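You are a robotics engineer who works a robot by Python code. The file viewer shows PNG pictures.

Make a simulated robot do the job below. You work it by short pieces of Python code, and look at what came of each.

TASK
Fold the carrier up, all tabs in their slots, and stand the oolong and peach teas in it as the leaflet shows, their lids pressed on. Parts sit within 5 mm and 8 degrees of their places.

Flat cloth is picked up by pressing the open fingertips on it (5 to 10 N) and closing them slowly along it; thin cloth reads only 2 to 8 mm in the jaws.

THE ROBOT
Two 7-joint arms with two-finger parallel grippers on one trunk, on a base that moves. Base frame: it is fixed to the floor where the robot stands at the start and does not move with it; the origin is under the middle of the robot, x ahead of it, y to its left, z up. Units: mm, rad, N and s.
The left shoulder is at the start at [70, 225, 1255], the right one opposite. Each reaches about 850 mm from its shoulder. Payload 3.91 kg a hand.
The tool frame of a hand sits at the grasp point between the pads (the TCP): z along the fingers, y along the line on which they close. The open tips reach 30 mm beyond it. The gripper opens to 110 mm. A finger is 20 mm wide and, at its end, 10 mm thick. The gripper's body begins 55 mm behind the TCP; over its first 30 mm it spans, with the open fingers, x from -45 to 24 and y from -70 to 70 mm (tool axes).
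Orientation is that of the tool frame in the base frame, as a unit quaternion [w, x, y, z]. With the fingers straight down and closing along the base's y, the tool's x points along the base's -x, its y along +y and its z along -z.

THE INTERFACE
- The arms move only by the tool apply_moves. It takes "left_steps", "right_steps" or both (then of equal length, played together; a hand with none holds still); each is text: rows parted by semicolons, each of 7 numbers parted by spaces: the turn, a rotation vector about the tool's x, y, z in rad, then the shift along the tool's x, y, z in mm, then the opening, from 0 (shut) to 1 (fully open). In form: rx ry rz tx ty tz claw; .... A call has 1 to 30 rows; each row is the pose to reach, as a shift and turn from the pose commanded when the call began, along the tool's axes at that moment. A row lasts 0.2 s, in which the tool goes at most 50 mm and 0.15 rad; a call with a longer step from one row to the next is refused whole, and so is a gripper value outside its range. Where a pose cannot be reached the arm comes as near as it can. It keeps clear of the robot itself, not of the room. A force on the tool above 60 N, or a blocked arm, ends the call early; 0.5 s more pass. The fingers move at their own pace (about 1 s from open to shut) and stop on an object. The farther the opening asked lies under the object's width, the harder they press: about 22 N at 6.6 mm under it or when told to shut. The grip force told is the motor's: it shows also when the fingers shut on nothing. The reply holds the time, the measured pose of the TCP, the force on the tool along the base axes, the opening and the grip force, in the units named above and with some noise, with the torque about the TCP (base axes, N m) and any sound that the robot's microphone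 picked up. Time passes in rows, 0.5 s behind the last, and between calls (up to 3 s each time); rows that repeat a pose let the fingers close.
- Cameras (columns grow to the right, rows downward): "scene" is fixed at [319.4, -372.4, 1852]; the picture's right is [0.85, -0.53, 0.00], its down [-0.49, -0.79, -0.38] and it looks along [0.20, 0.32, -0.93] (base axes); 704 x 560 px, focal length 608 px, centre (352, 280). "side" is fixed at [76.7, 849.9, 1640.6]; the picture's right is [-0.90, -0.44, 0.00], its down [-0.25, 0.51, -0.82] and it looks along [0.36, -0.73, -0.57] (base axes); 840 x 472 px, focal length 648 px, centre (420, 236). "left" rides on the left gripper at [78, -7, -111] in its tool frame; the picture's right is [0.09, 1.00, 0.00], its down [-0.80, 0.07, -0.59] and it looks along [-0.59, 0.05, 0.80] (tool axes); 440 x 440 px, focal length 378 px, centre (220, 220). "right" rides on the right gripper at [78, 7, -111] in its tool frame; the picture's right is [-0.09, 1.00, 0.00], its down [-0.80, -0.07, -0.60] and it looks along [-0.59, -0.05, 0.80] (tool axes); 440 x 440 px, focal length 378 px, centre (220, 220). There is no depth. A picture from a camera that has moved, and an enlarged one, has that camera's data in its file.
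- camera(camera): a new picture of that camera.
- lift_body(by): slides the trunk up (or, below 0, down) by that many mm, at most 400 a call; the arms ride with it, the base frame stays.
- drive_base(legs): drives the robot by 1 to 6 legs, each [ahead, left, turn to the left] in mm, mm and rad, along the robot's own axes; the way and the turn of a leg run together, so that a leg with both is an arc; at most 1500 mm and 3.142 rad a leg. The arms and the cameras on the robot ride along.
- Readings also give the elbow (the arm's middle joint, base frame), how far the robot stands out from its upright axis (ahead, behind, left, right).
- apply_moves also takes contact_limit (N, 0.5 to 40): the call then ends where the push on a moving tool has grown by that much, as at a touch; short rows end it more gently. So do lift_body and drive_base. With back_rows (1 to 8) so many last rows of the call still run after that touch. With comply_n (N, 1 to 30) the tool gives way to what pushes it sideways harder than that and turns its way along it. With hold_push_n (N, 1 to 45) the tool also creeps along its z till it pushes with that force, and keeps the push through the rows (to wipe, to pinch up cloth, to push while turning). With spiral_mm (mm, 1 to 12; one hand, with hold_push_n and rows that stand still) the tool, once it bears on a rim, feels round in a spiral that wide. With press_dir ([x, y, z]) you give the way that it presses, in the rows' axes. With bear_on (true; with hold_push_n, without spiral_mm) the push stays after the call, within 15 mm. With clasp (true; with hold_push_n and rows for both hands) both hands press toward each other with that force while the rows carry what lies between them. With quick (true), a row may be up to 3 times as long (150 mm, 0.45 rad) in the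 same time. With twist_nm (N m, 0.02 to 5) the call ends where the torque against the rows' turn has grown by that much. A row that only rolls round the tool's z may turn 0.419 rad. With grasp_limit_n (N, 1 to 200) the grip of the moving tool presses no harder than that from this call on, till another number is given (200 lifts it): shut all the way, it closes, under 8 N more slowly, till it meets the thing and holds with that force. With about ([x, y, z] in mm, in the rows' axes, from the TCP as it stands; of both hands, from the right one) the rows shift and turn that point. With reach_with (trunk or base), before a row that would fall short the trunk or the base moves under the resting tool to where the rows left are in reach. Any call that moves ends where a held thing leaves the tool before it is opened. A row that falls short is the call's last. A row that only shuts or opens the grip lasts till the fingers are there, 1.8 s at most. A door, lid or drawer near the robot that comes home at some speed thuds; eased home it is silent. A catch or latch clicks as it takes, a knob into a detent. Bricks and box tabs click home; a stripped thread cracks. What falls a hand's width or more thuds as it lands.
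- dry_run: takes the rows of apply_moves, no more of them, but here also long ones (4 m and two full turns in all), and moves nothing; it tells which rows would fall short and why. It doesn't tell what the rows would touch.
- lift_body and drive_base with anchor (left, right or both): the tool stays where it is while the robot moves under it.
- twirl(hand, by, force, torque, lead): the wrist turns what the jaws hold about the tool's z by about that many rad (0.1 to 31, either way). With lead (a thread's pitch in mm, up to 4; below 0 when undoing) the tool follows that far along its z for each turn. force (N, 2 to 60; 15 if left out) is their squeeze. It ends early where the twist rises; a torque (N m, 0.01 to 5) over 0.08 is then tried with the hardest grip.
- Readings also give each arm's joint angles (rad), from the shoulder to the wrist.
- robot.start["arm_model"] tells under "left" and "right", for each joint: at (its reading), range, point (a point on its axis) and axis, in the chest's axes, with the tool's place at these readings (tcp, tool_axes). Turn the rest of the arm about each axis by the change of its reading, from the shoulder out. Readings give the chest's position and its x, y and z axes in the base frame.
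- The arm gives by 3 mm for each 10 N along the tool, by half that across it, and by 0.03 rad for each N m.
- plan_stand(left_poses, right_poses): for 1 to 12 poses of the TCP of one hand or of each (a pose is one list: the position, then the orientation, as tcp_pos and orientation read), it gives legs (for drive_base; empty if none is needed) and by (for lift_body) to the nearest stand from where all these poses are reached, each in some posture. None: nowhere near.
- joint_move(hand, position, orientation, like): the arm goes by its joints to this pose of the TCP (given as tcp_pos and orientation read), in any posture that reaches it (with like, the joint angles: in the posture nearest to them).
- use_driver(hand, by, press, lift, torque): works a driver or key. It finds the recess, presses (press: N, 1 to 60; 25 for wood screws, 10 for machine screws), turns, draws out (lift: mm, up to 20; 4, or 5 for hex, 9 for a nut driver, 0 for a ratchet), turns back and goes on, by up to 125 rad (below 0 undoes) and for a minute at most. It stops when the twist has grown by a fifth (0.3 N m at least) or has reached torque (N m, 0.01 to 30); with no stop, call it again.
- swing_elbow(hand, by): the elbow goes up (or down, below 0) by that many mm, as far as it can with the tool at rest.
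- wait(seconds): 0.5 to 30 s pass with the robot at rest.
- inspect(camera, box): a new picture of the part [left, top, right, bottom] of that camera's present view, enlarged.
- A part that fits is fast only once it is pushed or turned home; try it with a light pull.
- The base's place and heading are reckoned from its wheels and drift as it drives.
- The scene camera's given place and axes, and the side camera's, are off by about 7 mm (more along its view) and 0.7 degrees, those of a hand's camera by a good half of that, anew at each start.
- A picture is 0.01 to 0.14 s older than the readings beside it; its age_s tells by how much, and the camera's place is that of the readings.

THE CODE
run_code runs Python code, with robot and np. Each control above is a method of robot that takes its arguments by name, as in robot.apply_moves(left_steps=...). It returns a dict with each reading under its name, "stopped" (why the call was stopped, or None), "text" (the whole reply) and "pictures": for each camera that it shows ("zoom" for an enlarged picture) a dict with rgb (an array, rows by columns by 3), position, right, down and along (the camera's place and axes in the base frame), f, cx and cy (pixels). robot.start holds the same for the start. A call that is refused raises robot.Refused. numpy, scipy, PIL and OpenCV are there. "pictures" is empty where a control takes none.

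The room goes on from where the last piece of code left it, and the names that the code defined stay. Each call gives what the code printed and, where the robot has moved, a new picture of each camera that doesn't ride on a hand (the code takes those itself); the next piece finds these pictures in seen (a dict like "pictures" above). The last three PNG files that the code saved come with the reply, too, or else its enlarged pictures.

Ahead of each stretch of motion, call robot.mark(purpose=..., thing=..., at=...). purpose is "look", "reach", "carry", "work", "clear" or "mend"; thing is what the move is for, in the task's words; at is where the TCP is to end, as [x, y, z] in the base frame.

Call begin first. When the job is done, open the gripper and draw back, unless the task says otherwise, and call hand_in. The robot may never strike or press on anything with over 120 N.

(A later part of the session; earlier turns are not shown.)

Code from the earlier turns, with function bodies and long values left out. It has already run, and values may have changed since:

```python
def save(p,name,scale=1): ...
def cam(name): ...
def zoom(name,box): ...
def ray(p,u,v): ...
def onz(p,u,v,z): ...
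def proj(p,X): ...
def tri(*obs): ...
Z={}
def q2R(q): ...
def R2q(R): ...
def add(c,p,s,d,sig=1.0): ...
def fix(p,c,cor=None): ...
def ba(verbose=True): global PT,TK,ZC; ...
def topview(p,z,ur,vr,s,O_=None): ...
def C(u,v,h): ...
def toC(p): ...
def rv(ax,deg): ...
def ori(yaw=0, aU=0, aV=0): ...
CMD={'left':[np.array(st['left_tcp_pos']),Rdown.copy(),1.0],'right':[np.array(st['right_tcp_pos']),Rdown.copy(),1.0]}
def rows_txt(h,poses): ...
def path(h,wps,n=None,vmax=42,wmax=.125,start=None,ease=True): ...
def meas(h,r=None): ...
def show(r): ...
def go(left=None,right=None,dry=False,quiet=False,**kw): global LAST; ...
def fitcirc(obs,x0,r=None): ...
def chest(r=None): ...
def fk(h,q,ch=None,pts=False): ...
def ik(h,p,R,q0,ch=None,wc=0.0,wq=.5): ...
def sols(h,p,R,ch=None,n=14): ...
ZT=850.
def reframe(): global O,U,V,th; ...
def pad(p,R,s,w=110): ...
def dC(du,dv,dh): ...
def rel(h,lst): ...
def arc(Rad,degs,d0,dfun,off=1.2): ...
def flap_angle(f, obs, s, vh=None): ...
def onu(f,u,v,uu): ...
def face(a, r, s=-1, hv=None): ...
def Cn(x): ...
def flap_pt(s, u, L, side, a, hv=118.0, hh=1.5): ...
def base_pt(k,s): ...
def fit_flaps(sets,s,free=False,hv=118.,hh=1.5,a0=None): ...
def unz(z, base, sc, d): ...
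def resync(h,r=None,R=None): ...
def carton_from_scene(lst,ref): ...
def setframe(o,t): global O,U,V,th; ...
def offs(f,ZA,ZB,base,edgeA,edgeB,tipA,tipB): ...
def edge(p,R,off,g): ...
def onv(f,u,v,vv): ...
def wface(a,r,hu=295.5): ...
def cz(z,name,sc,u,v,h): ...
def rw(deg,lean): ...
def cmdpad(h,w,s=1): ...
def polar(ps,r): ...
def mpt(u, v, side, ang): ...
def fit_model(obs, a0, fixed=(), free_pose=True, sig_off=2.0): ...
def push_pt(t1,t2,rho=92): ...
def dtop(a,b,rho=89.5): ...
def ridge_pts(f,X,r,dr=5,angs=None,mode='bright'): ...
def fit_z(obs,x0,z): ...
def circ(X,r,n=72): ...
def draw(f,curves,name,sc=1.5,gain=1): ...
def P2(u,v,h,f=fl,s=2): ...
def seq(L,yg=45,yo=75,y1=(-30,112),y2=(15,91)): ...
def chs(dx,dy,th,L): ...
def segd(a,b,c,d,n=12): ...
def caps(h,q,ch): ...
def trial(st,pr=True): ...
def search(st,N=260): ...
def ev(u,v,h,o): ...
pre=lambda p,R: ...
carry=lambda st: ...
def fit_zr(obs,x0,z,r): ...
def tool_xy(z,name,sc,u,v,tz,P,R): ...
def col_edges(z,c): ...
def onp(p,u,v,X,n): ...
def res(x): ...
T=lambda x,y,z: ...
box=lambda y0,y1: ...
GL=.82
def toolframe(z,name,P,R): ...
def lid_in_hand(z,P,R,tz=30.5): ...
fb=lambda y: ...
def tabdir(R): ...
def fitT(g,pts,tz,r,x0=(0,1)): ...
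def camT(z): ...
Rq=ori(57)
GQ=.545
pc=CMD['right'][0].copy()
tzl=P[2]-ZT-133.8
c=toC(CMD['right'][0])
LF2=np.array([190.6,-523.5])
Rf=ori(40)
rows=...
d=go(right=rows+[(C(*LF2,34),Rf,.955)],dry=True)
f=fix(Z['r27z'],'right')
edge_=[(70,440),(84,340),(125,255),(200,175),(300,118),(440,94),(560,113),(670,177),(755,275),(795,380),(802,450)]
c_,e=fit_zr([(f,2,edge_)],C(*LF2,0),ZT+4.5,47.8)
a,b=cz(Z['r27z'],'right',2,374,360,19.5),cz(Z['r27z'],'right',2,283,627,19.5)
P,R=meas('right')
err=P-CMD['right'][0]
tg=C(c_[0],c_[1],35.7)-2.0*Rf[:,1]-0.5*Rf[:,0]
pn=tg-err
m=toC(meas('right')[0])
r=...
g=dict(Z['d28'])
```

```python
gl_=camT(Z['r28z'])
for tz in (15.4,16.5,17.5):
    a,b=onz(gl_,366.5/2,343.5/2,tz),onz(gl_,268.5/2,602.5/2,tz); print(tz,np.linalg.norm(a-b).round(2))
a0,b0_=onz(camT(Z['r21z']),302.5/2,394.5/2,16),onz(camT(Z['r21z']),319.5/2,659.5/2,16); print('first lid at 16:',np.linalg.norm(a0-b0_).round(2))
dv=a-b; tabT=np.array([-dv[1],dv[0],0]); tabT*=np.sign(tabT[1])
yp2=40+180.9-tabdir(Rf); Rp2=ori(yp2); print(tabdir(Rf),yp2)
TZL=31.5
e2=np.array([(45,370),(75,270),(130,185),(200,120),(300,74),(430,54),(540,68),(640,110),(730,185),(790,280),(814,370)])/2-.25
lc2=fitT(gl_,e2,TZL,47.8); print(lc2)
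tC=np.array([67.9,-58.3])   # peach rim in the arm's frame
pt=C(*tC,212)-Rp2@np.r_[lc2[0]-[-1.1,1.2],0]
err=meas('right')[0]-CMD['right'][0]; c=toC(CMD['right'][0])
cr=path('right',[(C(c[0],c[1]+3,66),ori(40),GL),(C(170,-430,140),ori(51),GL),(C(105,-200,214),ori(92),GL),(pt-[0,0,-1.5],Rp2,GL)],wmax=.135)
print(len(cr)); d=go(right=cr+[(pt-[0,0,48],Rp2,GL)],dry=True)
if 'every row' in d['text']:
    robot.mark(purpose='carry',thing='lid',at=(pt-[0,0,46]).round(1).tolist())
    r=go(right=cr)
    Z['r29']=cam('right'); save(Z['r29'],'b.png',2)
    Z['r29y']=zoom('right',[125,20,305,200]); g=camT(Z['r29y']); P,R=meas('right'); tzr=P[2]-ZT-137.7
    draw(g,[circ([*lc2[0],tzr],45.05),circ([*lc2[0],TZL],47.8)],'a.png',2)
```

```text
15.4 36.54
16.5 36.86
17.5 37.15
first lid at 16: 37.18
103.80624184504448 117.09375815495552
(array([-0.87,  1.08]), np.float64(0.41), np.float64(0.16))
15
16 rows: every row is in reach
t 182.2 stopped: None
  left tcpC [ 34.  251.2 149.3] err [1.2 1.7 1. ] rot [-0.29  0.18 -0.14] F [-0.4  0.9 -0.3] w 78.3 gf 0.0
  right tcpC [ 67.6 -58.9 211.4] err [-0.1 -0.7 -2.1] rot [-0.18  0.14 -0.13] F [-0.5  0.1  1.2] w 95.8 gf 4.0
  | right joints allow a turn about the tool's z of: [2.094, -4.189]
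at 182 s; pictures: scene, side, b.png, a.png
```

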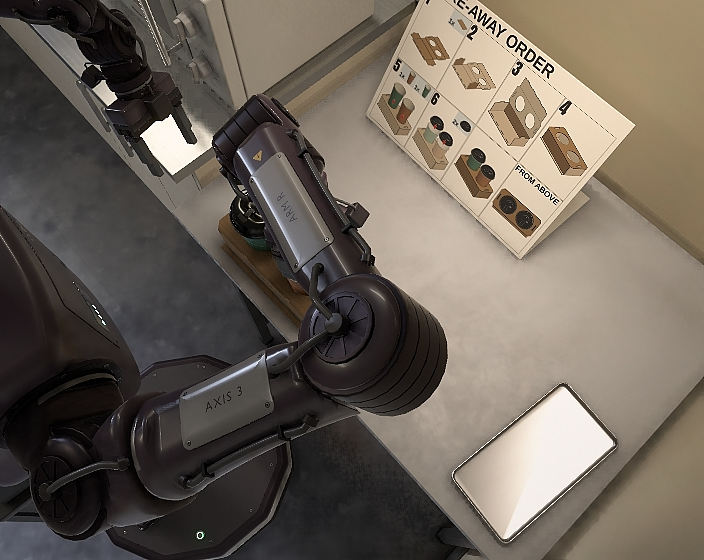

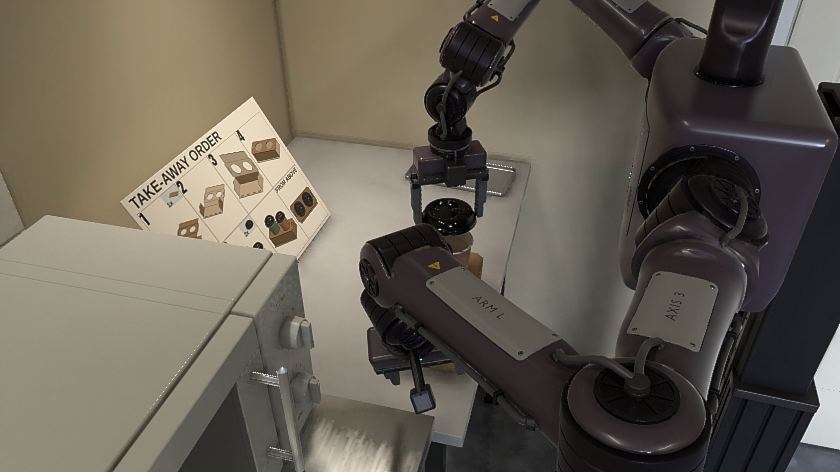

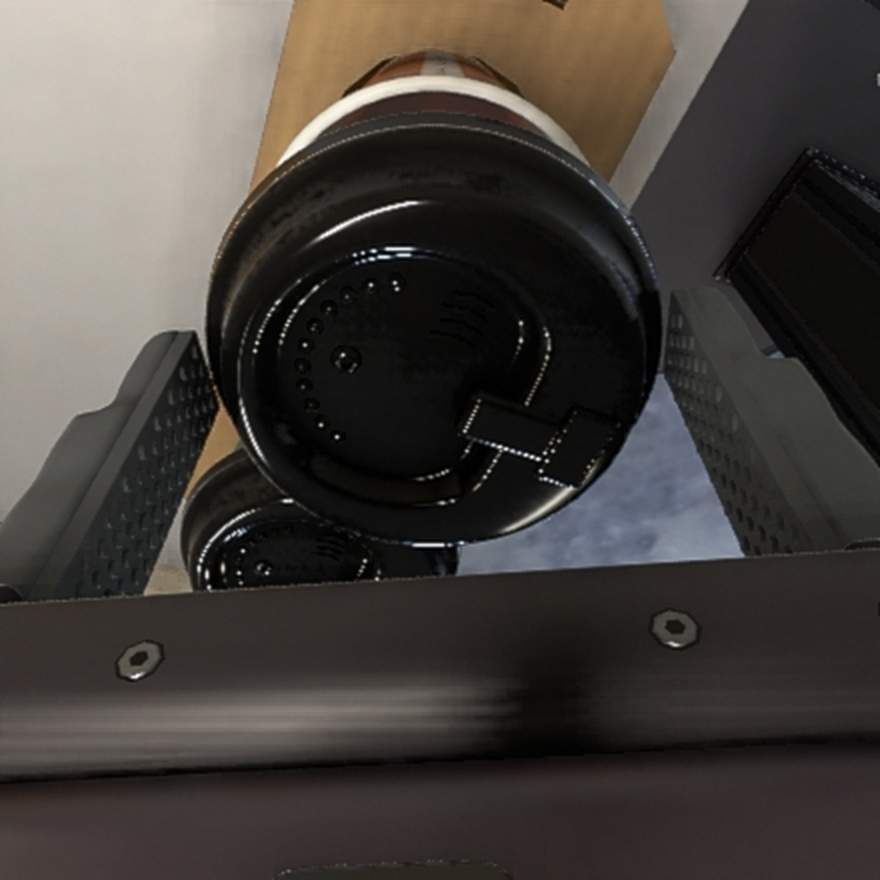

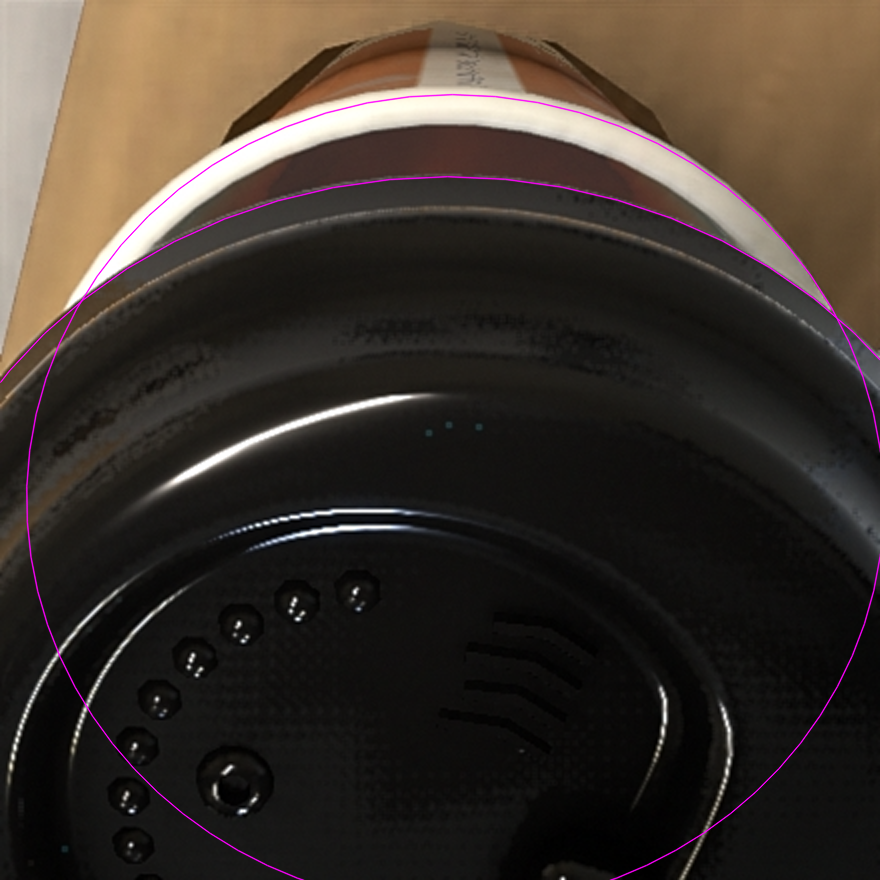

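```python
pts=ridge_pts(g,[-0.3,0,tzr],45,1.5,angs=np.arange(-50,50,3),mode='down'); rc2=fitT(g,pts,tzr,45.05)
pts2=ridge_pts(g,[0,0,tzr],41.5,1.2,angs=np.arange(-34,34,3),mode='up'); ri2=fitT(g,pts2,tzr,41.8); print(rc2,ri2,lc2)
rcc=(rc2[0]+ri2[0])/2; assert np.linalg.norm(rcc-lc2[0])<3 and np.linalg.norm(rc2[0]-ri2[0])<.8
tgt=P+R@np.r_[rcc-lc2[0],0]; tgtC=toC(tgt); print('target TCP',tgtC.round(2))
err=P-CMD['right'][0]
p1=C(tgtC[0],tgtC[1],176.6)-err
robot.mark(purpose='carry',thing='lid',at=C(tgtC[0],tgtC[1],166).round(1).tolist())
r=go(right=path('right',[(p1+[0,0,15],Rp2,GL),(p1,Rp2,GL)],vmax=14))
Z['r30y']=zoom('right',[125,20,305,200]); g3=camT(Z['r30y']); P3,R3=meas('right'); tz3=P3[2]-ZT-137.7
draw(g3,[circ([*lc2[0],tz3],45.05),circ([*lc2[0],TZL],47.8)],'a.png',2)
off=tgt-P3; off[2]=0; print('off',(toC(P3)-tgtC).round(2))
if np.linalg.norm(off)<3:
    p=CMD['right'][0]+off; dz=P3[2]-ZT-165.2
    rows=[(p+[0,0,-dz*k],Rp2,GL) for k in (.14,.32,.5,.68,.86,1)]
    r=go(right=rows); print('off',(toC(meas('right')[0])-tgtC).round(2))
    Z['r31y']=zoom('right',[125,20,305,200]); draw(camT(Z['r31y']),[circ([*lc2[0],TZL],47.8)],'b.png',2)
    Z['r31']=cam('right'); save(Z['r31'],'c.png',2)
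```

```text
(array([-0.16,  0.48]), np.float64(0.2), np.float64(0.07)) (array([-0.08,  0.42]), np.float64(0.1), np.float64(0.05)) (array([-0.87,  1.08]), np.float64(0.41), np.float64(0.16))
target TCP [ 68.46 -59.24 211.4 ]
t 183.5 stopped: None
  left tcpC [ 33.8 251.1 149.4] err [1.  1.5 1.1] rot [-0.29  0.18 -0.14] F [-0.4  0.4 -0.3] w 78.3 gf 0.0
  right tcpC [ 67.7 -59.2 176. ] err [-0.9 -0.7 -2.7] rot [-0.18  0.14 -0.13] F [-0.5 -0.2  0.1] w 95.8 gf 4.3
  | right joints allow a turn about the tool's z of: [2.094, -4.189]
off [ -0.77   0.05 -35.4 ]
t 184.9 stopped: None
  left tcpC [ 33.9 251.  149.3] err [1.1 1.5 1. ] rot [-0.19  0.14  0.02] F [-0.5  0.1 -0.6] w 78.3 gf 0.0
  right tcpC [ 68.4 -57.6 165.5] err [-0.9  1.  -2.4] rot [ 0.16  0.02 -0.28] F [-1.1  0.3  1.8] w 95.8 gf 4.7
  | right joints allow a turn about the tool's z of: [2.094, -4.189]
off [-2.00e-02  1.62e+00 -4.59e+01]
at 185 s; pictures: scene, side, a.png, b.png, c.png
```

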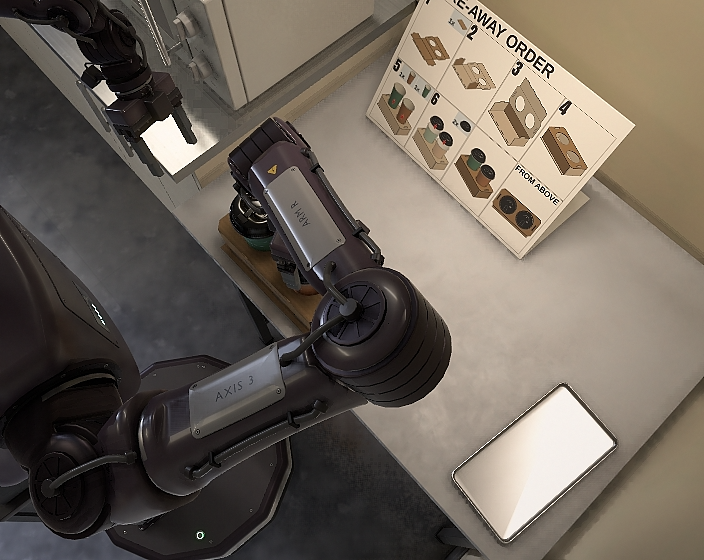

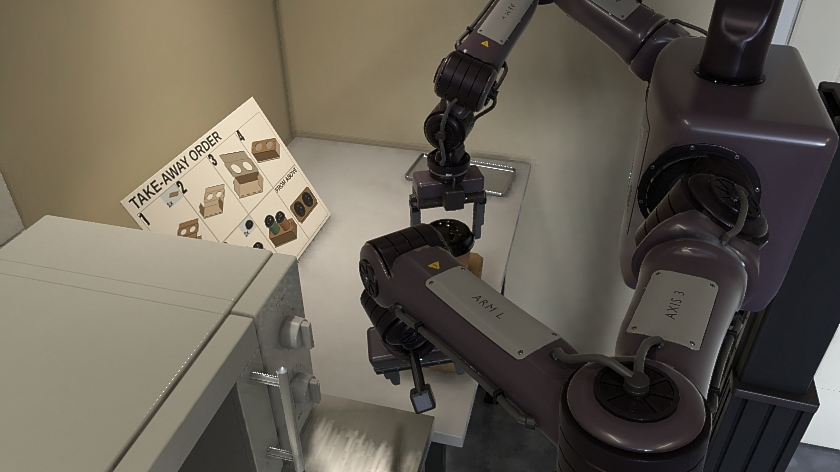

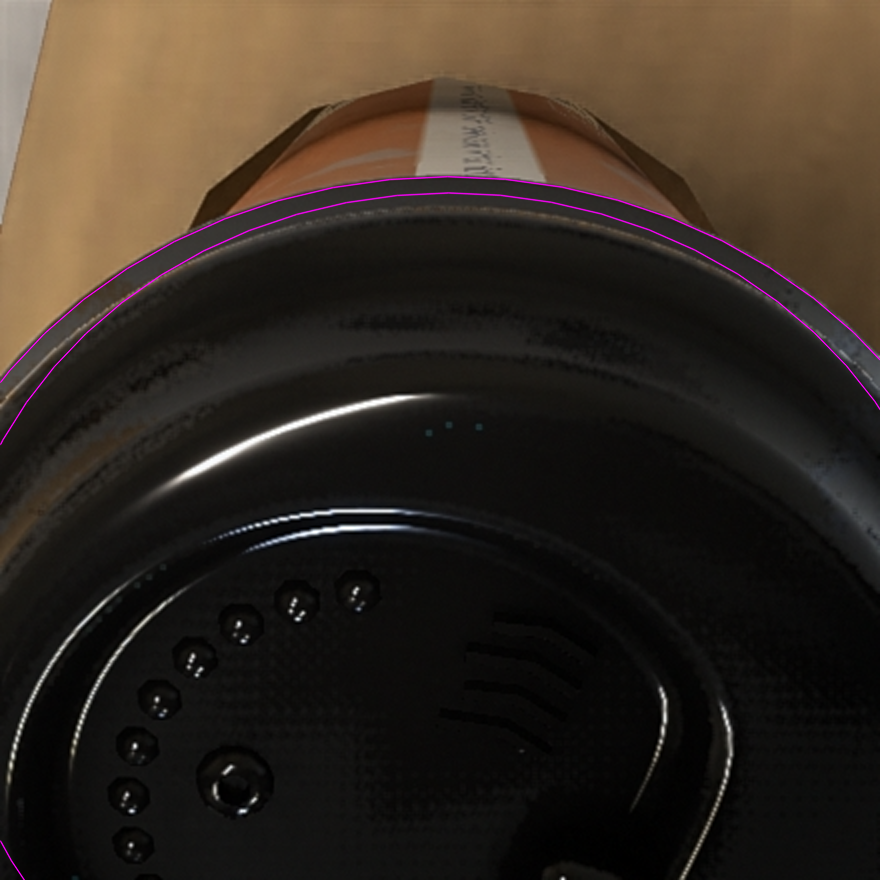

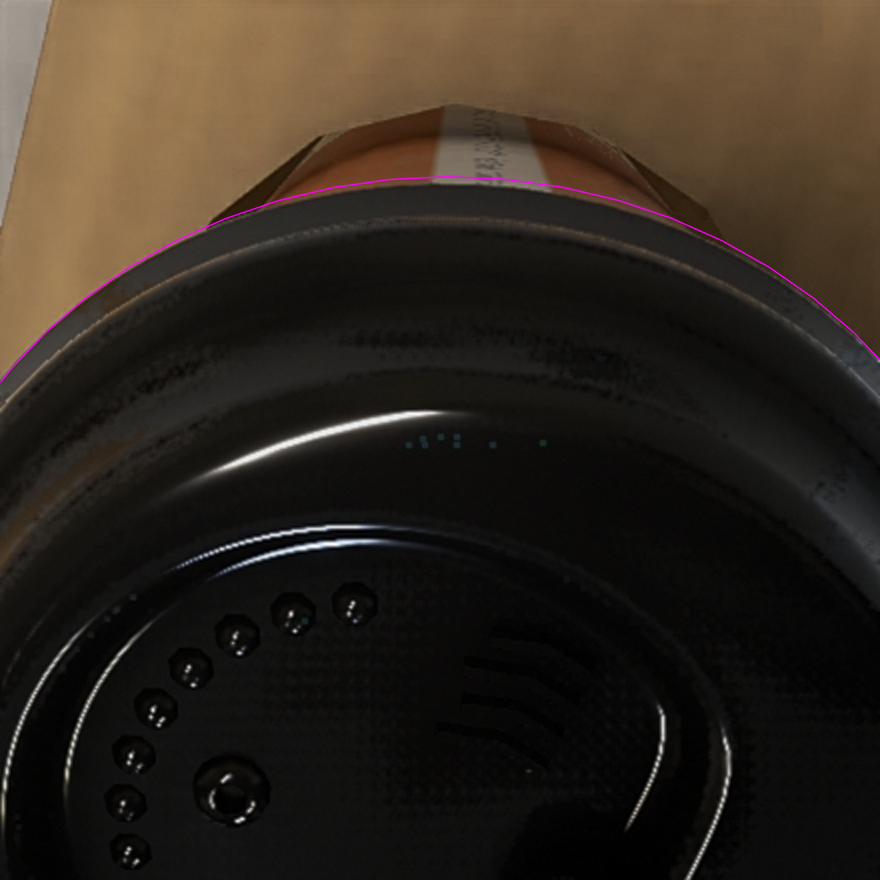

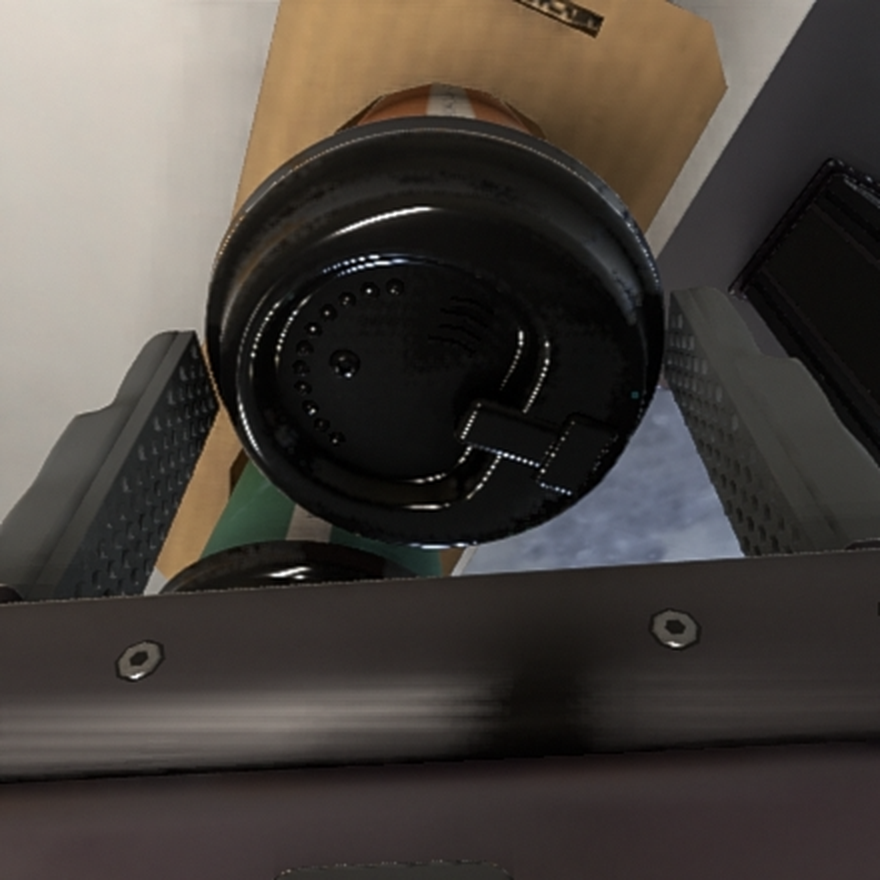

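```python
Z['r31z']=zoom('right',[90,40,350,300]); g5=camT(Z['r31z']); g0=camT(Z['r28z'])
gg=dict(g5); gg['rgb']=(np.clip(gg['rgb']/255*2,0,1)**0.7*255).astype(np.uint8)
draw(gg,[circ([*lc2[0],TZL],47.8)],'a.png',2)
Z['d31']=zoom('side',[405,200,495,265]); gg=dict(Z['d31']); gg['rgb']=(np.clip(gg['rgb']/255*2,0,1)**0.7*255).astype(np.uint8); save(gg,'b.png',1.5)
P5,R5=meas('right')
h29=np.array([(232,124),(327,48),(439,20),(556,43),(650,109)])/2-.25; h30=np.array([(211,188),(316,107),(442,76),(573,100),(680,172)])/2-.25; h31=np.array([(215,215),(324,134),(452,102),(588,127),(705,205)])/2-.25
a=fitT(g,h29,P[2]-ZT-63,38); b=fitT(g3,h30,P3[2]-ZT-63,38); c=fitT(camT(Z['r31y']),h31,P5[2]-ZT-63,38); print(a,b,c,'rim now',rcc+c[0]-a[0],'rim before',rcc+b[0]-a[0],'lid',lc2[0])
```

```text
(array([ 0.38, -0.2 ]), np.float64(0.08), np.float64(0.05)) (array([0.47, 0.77]), np.float64(0.1), np.float64(0.07)) (array([-0.25,  2.08]), np.float64(0.15), np.float64(0.11)) rim now [-0.75  2.73] rim before [-0.03  1.42] lid [-0.87  1.08]
at 185 s; pictures: a.png, b.png
```

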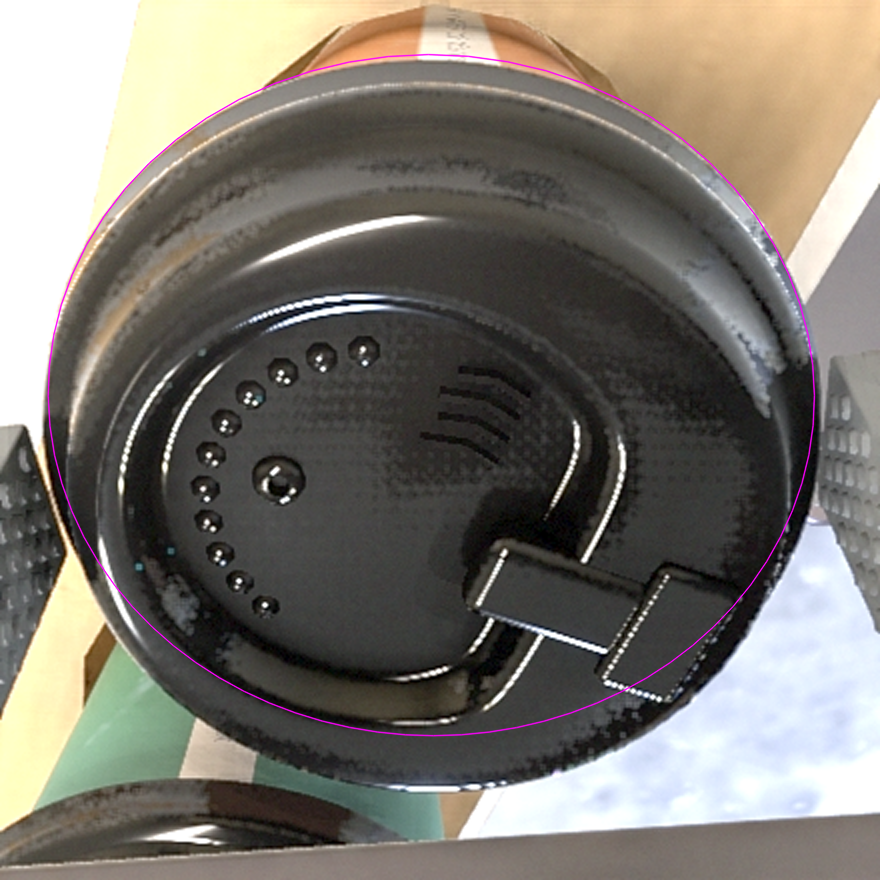

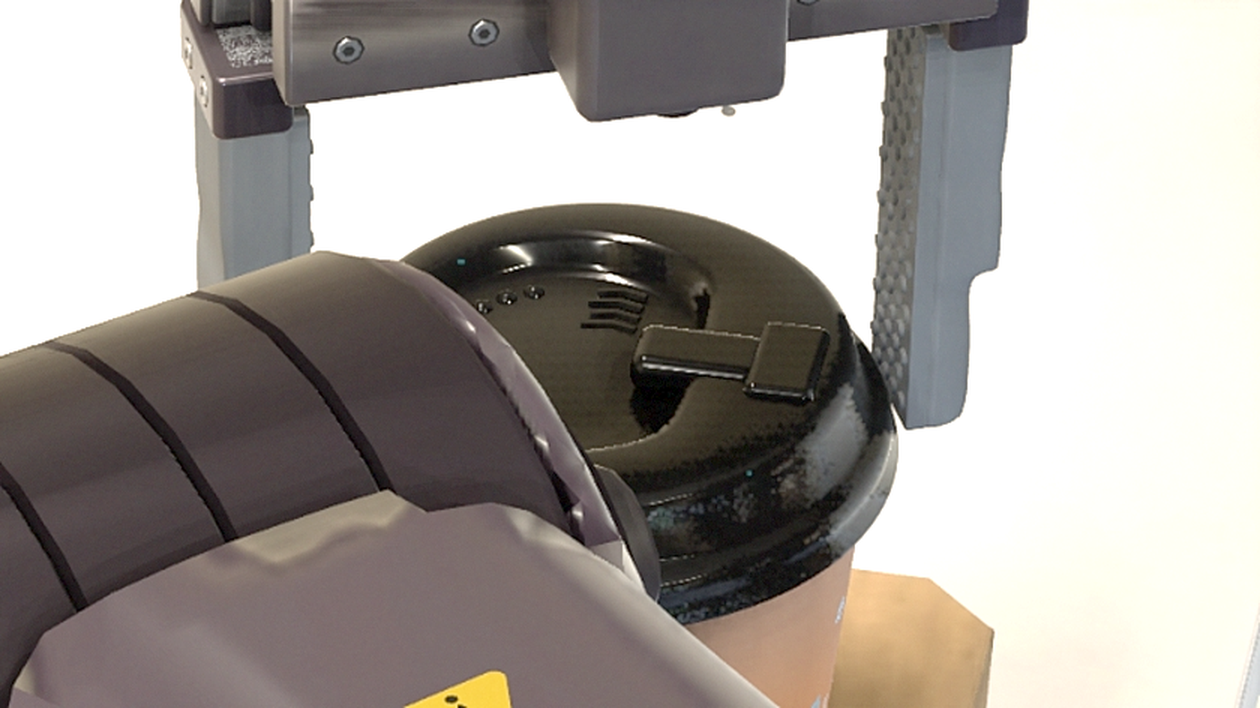

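```python
p=CMD['right'][0]+Rp2@np.array([0.8,1.4,0])
robot.mark(purpose='carry',thing='lid',at=C(68,-59.2,164.5).round(1).tolist())
r=go(right=[(p,Rp2,GL),(p+[0,0,-1.2],Rp2,GL)])
Z['r32z']=zoom('right',[90,40,350,300]); gg=camT(Z['r32z']); gg['rgb']=(np.clip(gg['rgb']/255*2,0,1)**0.7*255).astype(np.uint8)
draw(gg,[circ([*lc2[0],TZL],47.8)],'a.png',2)
Z['d32']=zoom('side',[405,200,495,265]); gg=dict(Z['d32']); gg['rgb']=(np.clip(gg['rgb']/255*2,0,1)**0.7*255).astype(np.uint8); save(gg,'b.png',1.5)
```

```text
t 185.5 stopped: None
  left tcpC [ 34.  251.  149.4] err [1.2 1.5 1.1] rot [-0.19  0.14  0.02] F [-0.2  0.  -0.2] w 78.3 gf 0.1
  right tcpC [ 68.1 -58.9 166.2] err [-0.4  1.1 -0.5] rot [ 0.02 -0.16 -0.28] F [-0.8 -0.5  3.2] w 95.8 gf 4.2
  | right joints allow a turn about the tool's z of: [2.094, -4.189]
at 186 s; pictures: scene, side, a.png, b.png
```

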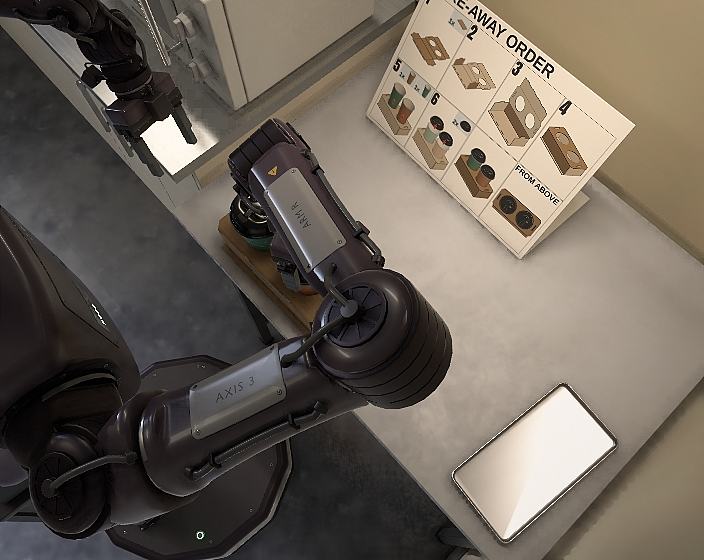

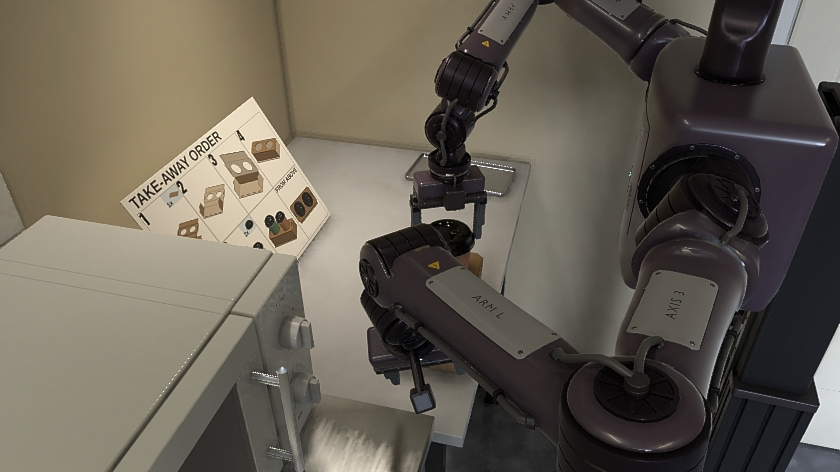

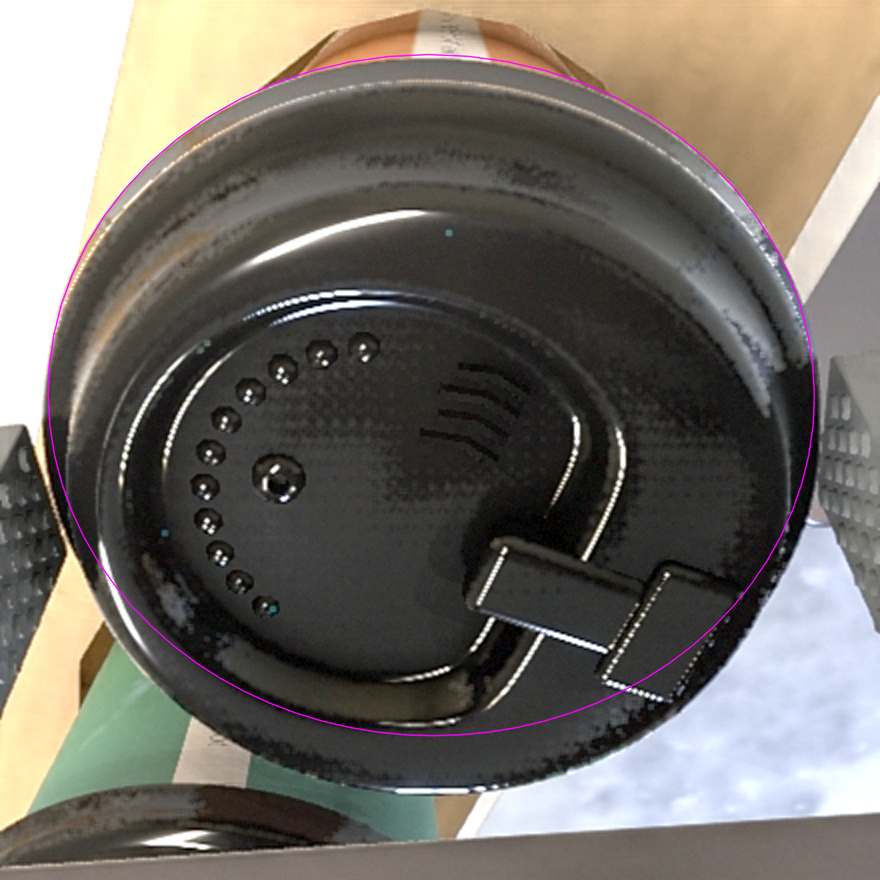

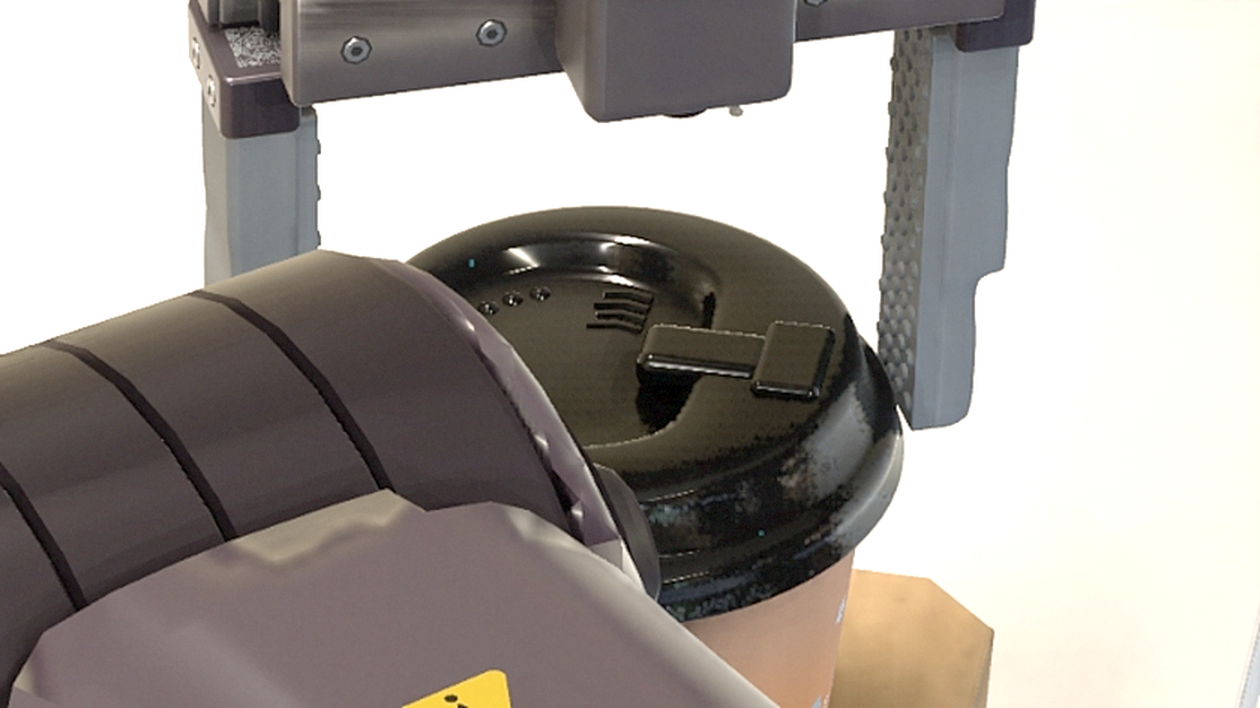

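```python
p0=CMD['right'][0].copy()
robot.mark(purpose='work',thing='lid',at=C(68.2,-59,184).round(1).tolist())
r=go(right=[(p0,Rp2,.96)])
err=meas('right')[0]-p0
Rq2=ori(130)
pq=C(68.3,-59,194.5)-err
rows=path('right',[(pq,Rq2,.96)],vmax=16,wmax=.11)
rows+=[(pq,Rq2,GQ),(pq+[0,0,-5],Rq2,GQ)]
print(len(rows)); r=go(right=rows,grasp_limit_n=200)
Z['r33z']=zoom('right',[90,20,350,280]); g=camT(Z['r33z']); g['rgb']=(np.clip(g['rgb']/255*1.5,0,1)**0.7*255).astype(np.uint8)
P,R=meas('right'); tzl=P[2]-ZT-134.3
draw(g,[circ([-1.1,1.2,tzl],47.8)],'a.png',2)
Z['d33']=zoom('side',[405,200,495,265]); gg=dict(Z['d33']); gg['rgb']=(np.clip(gg['rgb']/255*2,0,1)**0.7*255).astype(np.uint8); save(gg,'b.png',1.5)
```

```text
t 186.3 stopped: None
  left tcpC [ 34.  251.  149.3] err [1.2 1.5 1. ] rot [-0.19  0.14  0.02] F [-0.1  0.  -0.2] w 78.3 gf 0.0
  right tcpC [ 68.5 -60.9 165.1] err [ 0.1 -1.  -1.6] rot [ 0.02 -0.16 -0.28] F [-0.2  0.4  0.1] w 105.9 gf 0.2
  | right joints allow a turn about the tool's z of: [2.094, -4.189]
  | heard: snap
6
t 188.8 stopped: None
  left tcpC [ 34.  251.1 149.3] err [1.3 1.6 1. ] rot [-0.19  0.14  0.02] F [-0.3  0.5 -0.3] w 78.3 gf 0.0
  right tcpC [ 67.6 -57.5 189.7] err [-0.6  0.5 -1.4] rot [-0.23  0.28 -0.07] F [1.  0.2 0.2] w 60.0 gf 0.0
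  | right joints allow a turn about the tool's z of: [2.269, -4.014]
at 189 s; pictures: scene, side, a.png, b.png
```

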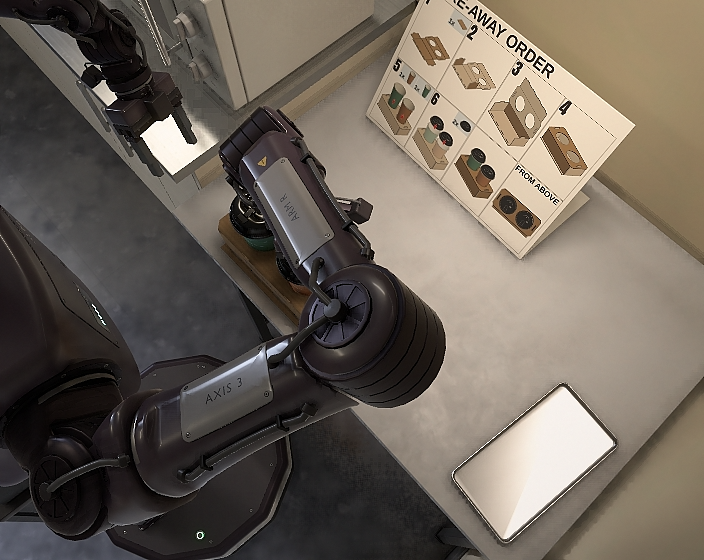

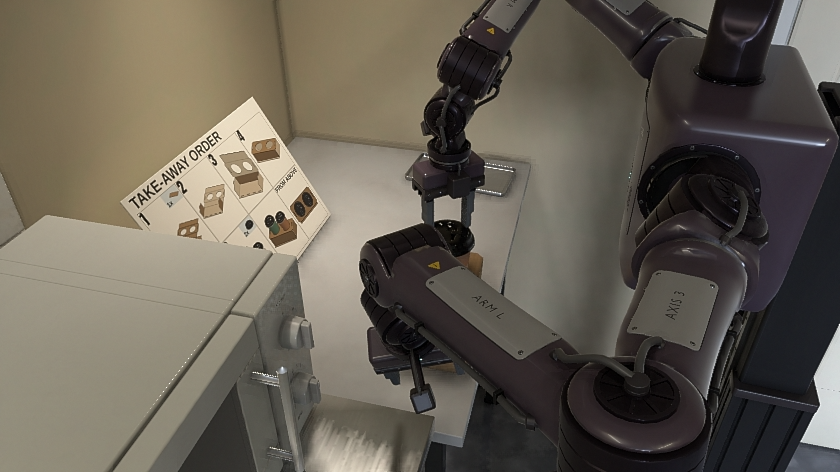

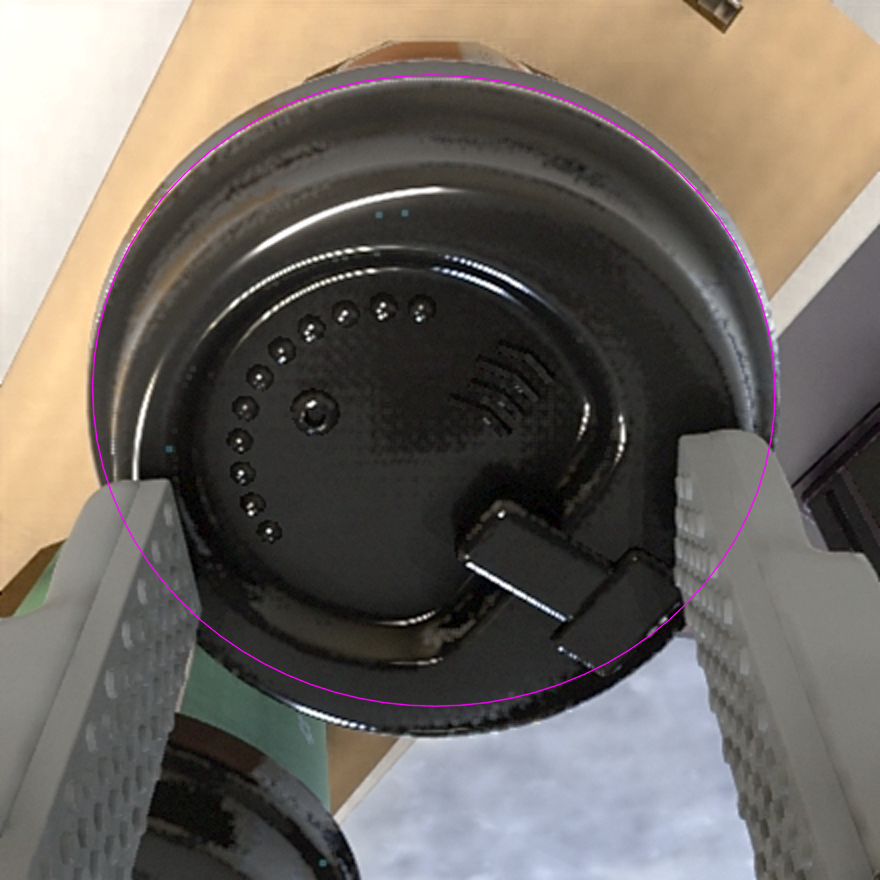

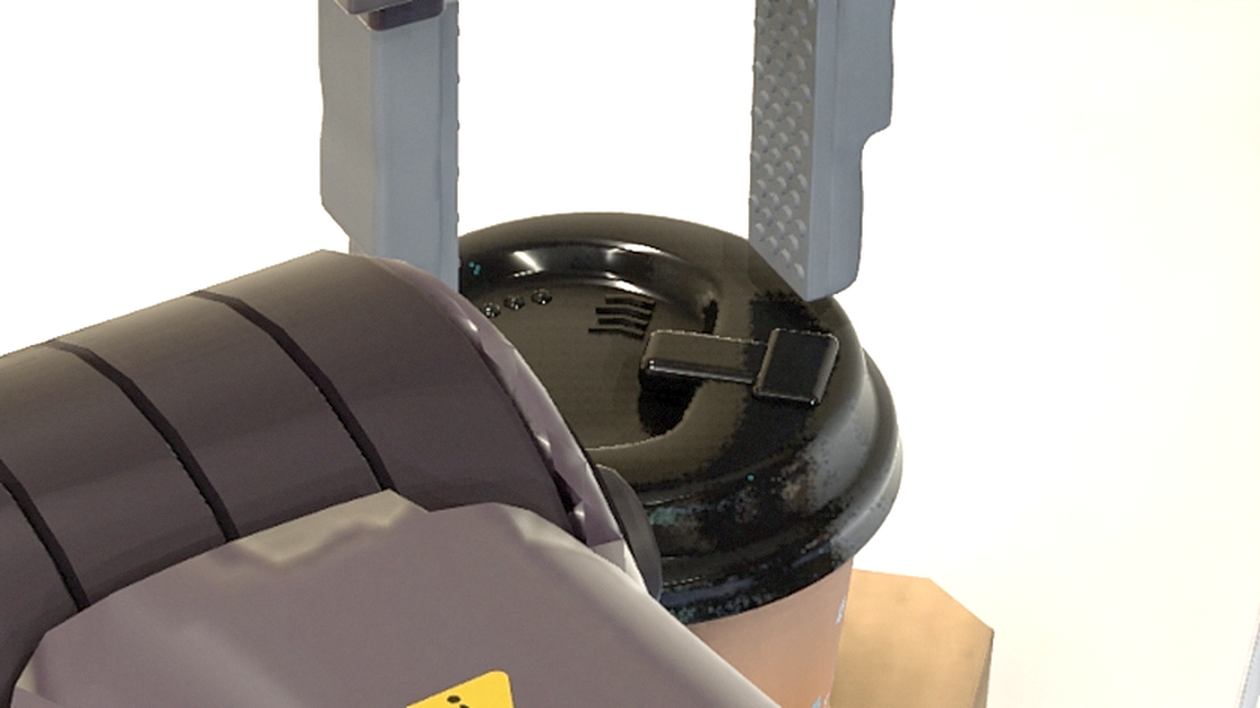

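```python
robot.mark(purpose='work',thing='lid',at=C(68.4,-58.5,184).round(1).tolist())
pc=CMD['right'][0]+Rq2@np.array([1.3,0,0])
r=go(right=[(pc,Rq2,GQ)]*5,hold_push_n=22)
Z['d34']=zoom('side',[405,200,495,265]); gg=dict(Z['d34']); gg['rgb']=(np.clip(gg['rgb']/255*2,0,1)**0.7*255).astype(np.uint8); save(gg,'b.png',1.5)
resync('right',R=Rq2); print(toC(CMD['right'][0]))
c=toC(CMD['right'][0])
for end,o in [((20,-300,225),(85,0,0)),((60,-290,230),(90,0,0))]:
    rows=path('right',[(C(c[0],c[1],202),Rq2,GQ),(C(66,-110,222),ori(122),.7),(C(*end),ori(*o),1)])
    go(right=rows,dry=True)
```

```text
t 190.0 stopped: None
  left tcpC [ 31.3 250.1 149.8] err [-1.4  0.5  1.5] rot [-0.2   0.16  0.12] F [-1.   0.3 -0.7] w 78.3 gf 0.1
  right tcpC [ 69.1 -59.3 184.1] err [0. 0. 0.] rot [-0.2   0.12 -0.17] F [-1.8 -1.6 20.8] w 60.6 gf 0.0
  | right joints allow a turn about the tool's z of: [2.269, -4.014]
[ 69.35504105 -59.07348519 177.86140065]
9 rows: every row is in reach
8 rows: every row is in reach
at 190 s; pictures: scene, side, b.png
```

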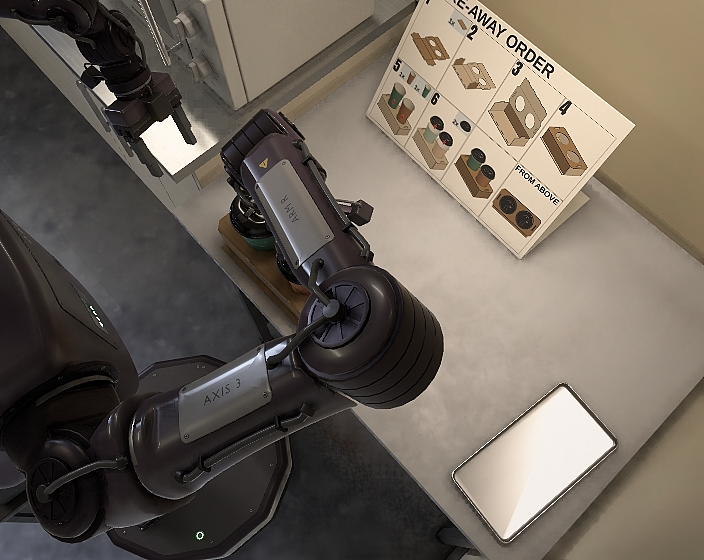

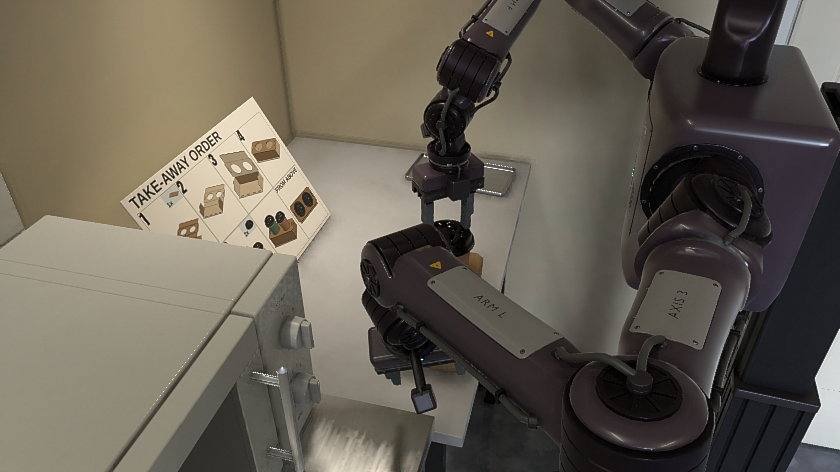

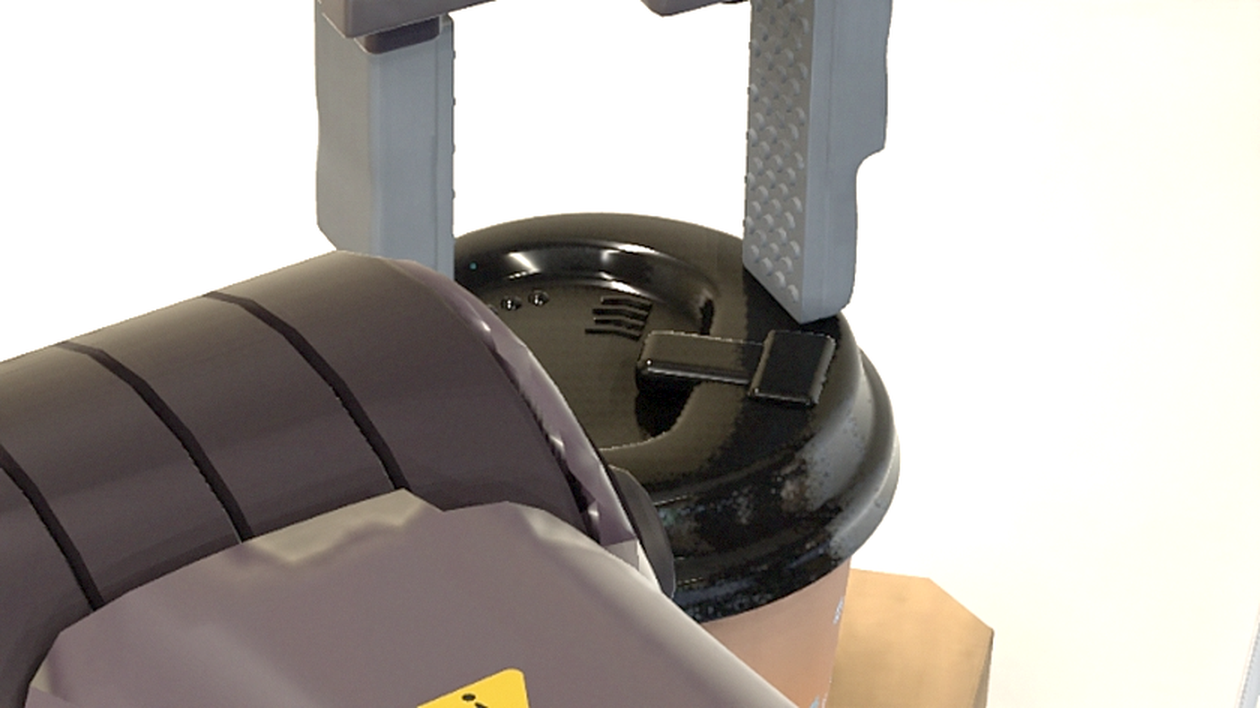

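```python
rows=path('right',[(C(c[0],c[1],202),Rq2,GQ),(C(66,-115,222),ori(122),.7),(C(45,-320,225),ori(88),1)])
robot.mark(purpose='clear',thing='lid',at=C(45,-320,225).round(1).tolist())
r=go(right=rows)
Z['s35']=zoom('scene',[205,160,385,340]); g=dict(Z['s35']); g['rgb']=(np.clip(g['rgb']/255*1.5,0,1)**0.7*255).astype(np.uint8); save(g,'a.png',2)
Z['s35b']=zoom('scene',[215,240,335,340]); g=dict(Z['s35b']); g['rgb']=(np.clip(g['rgb']/255*2,0,1)**0.7*255).astype(np.uint8); save(g,'b.png',1.7)
Z['l35']=zoom('left',[110,90,330,310]); save(Z['l35'],'c.png',2)
```

```text
t 193.0 stopped: None
  left tcpC [ 32.9 249.3 150.3] err [ 0.2 -0.2  2. ] rot [-0.11  0.07  0.04] F [0.  0.2 0.8] w 78.3 gf 0.0
  right tcpC [  44.9 -317.5  222.6] err [-0.1  2.5 -2.4] rot [-0.3   0.2   0.19] F [-0.3 -0.3  0.3] w 109.9 gf 0.0
  | right joints allow a turn about the tool's z of: [2.094, -3.665]
at 193 s; pictures: scene, side, a.png, b.png, c.png
```

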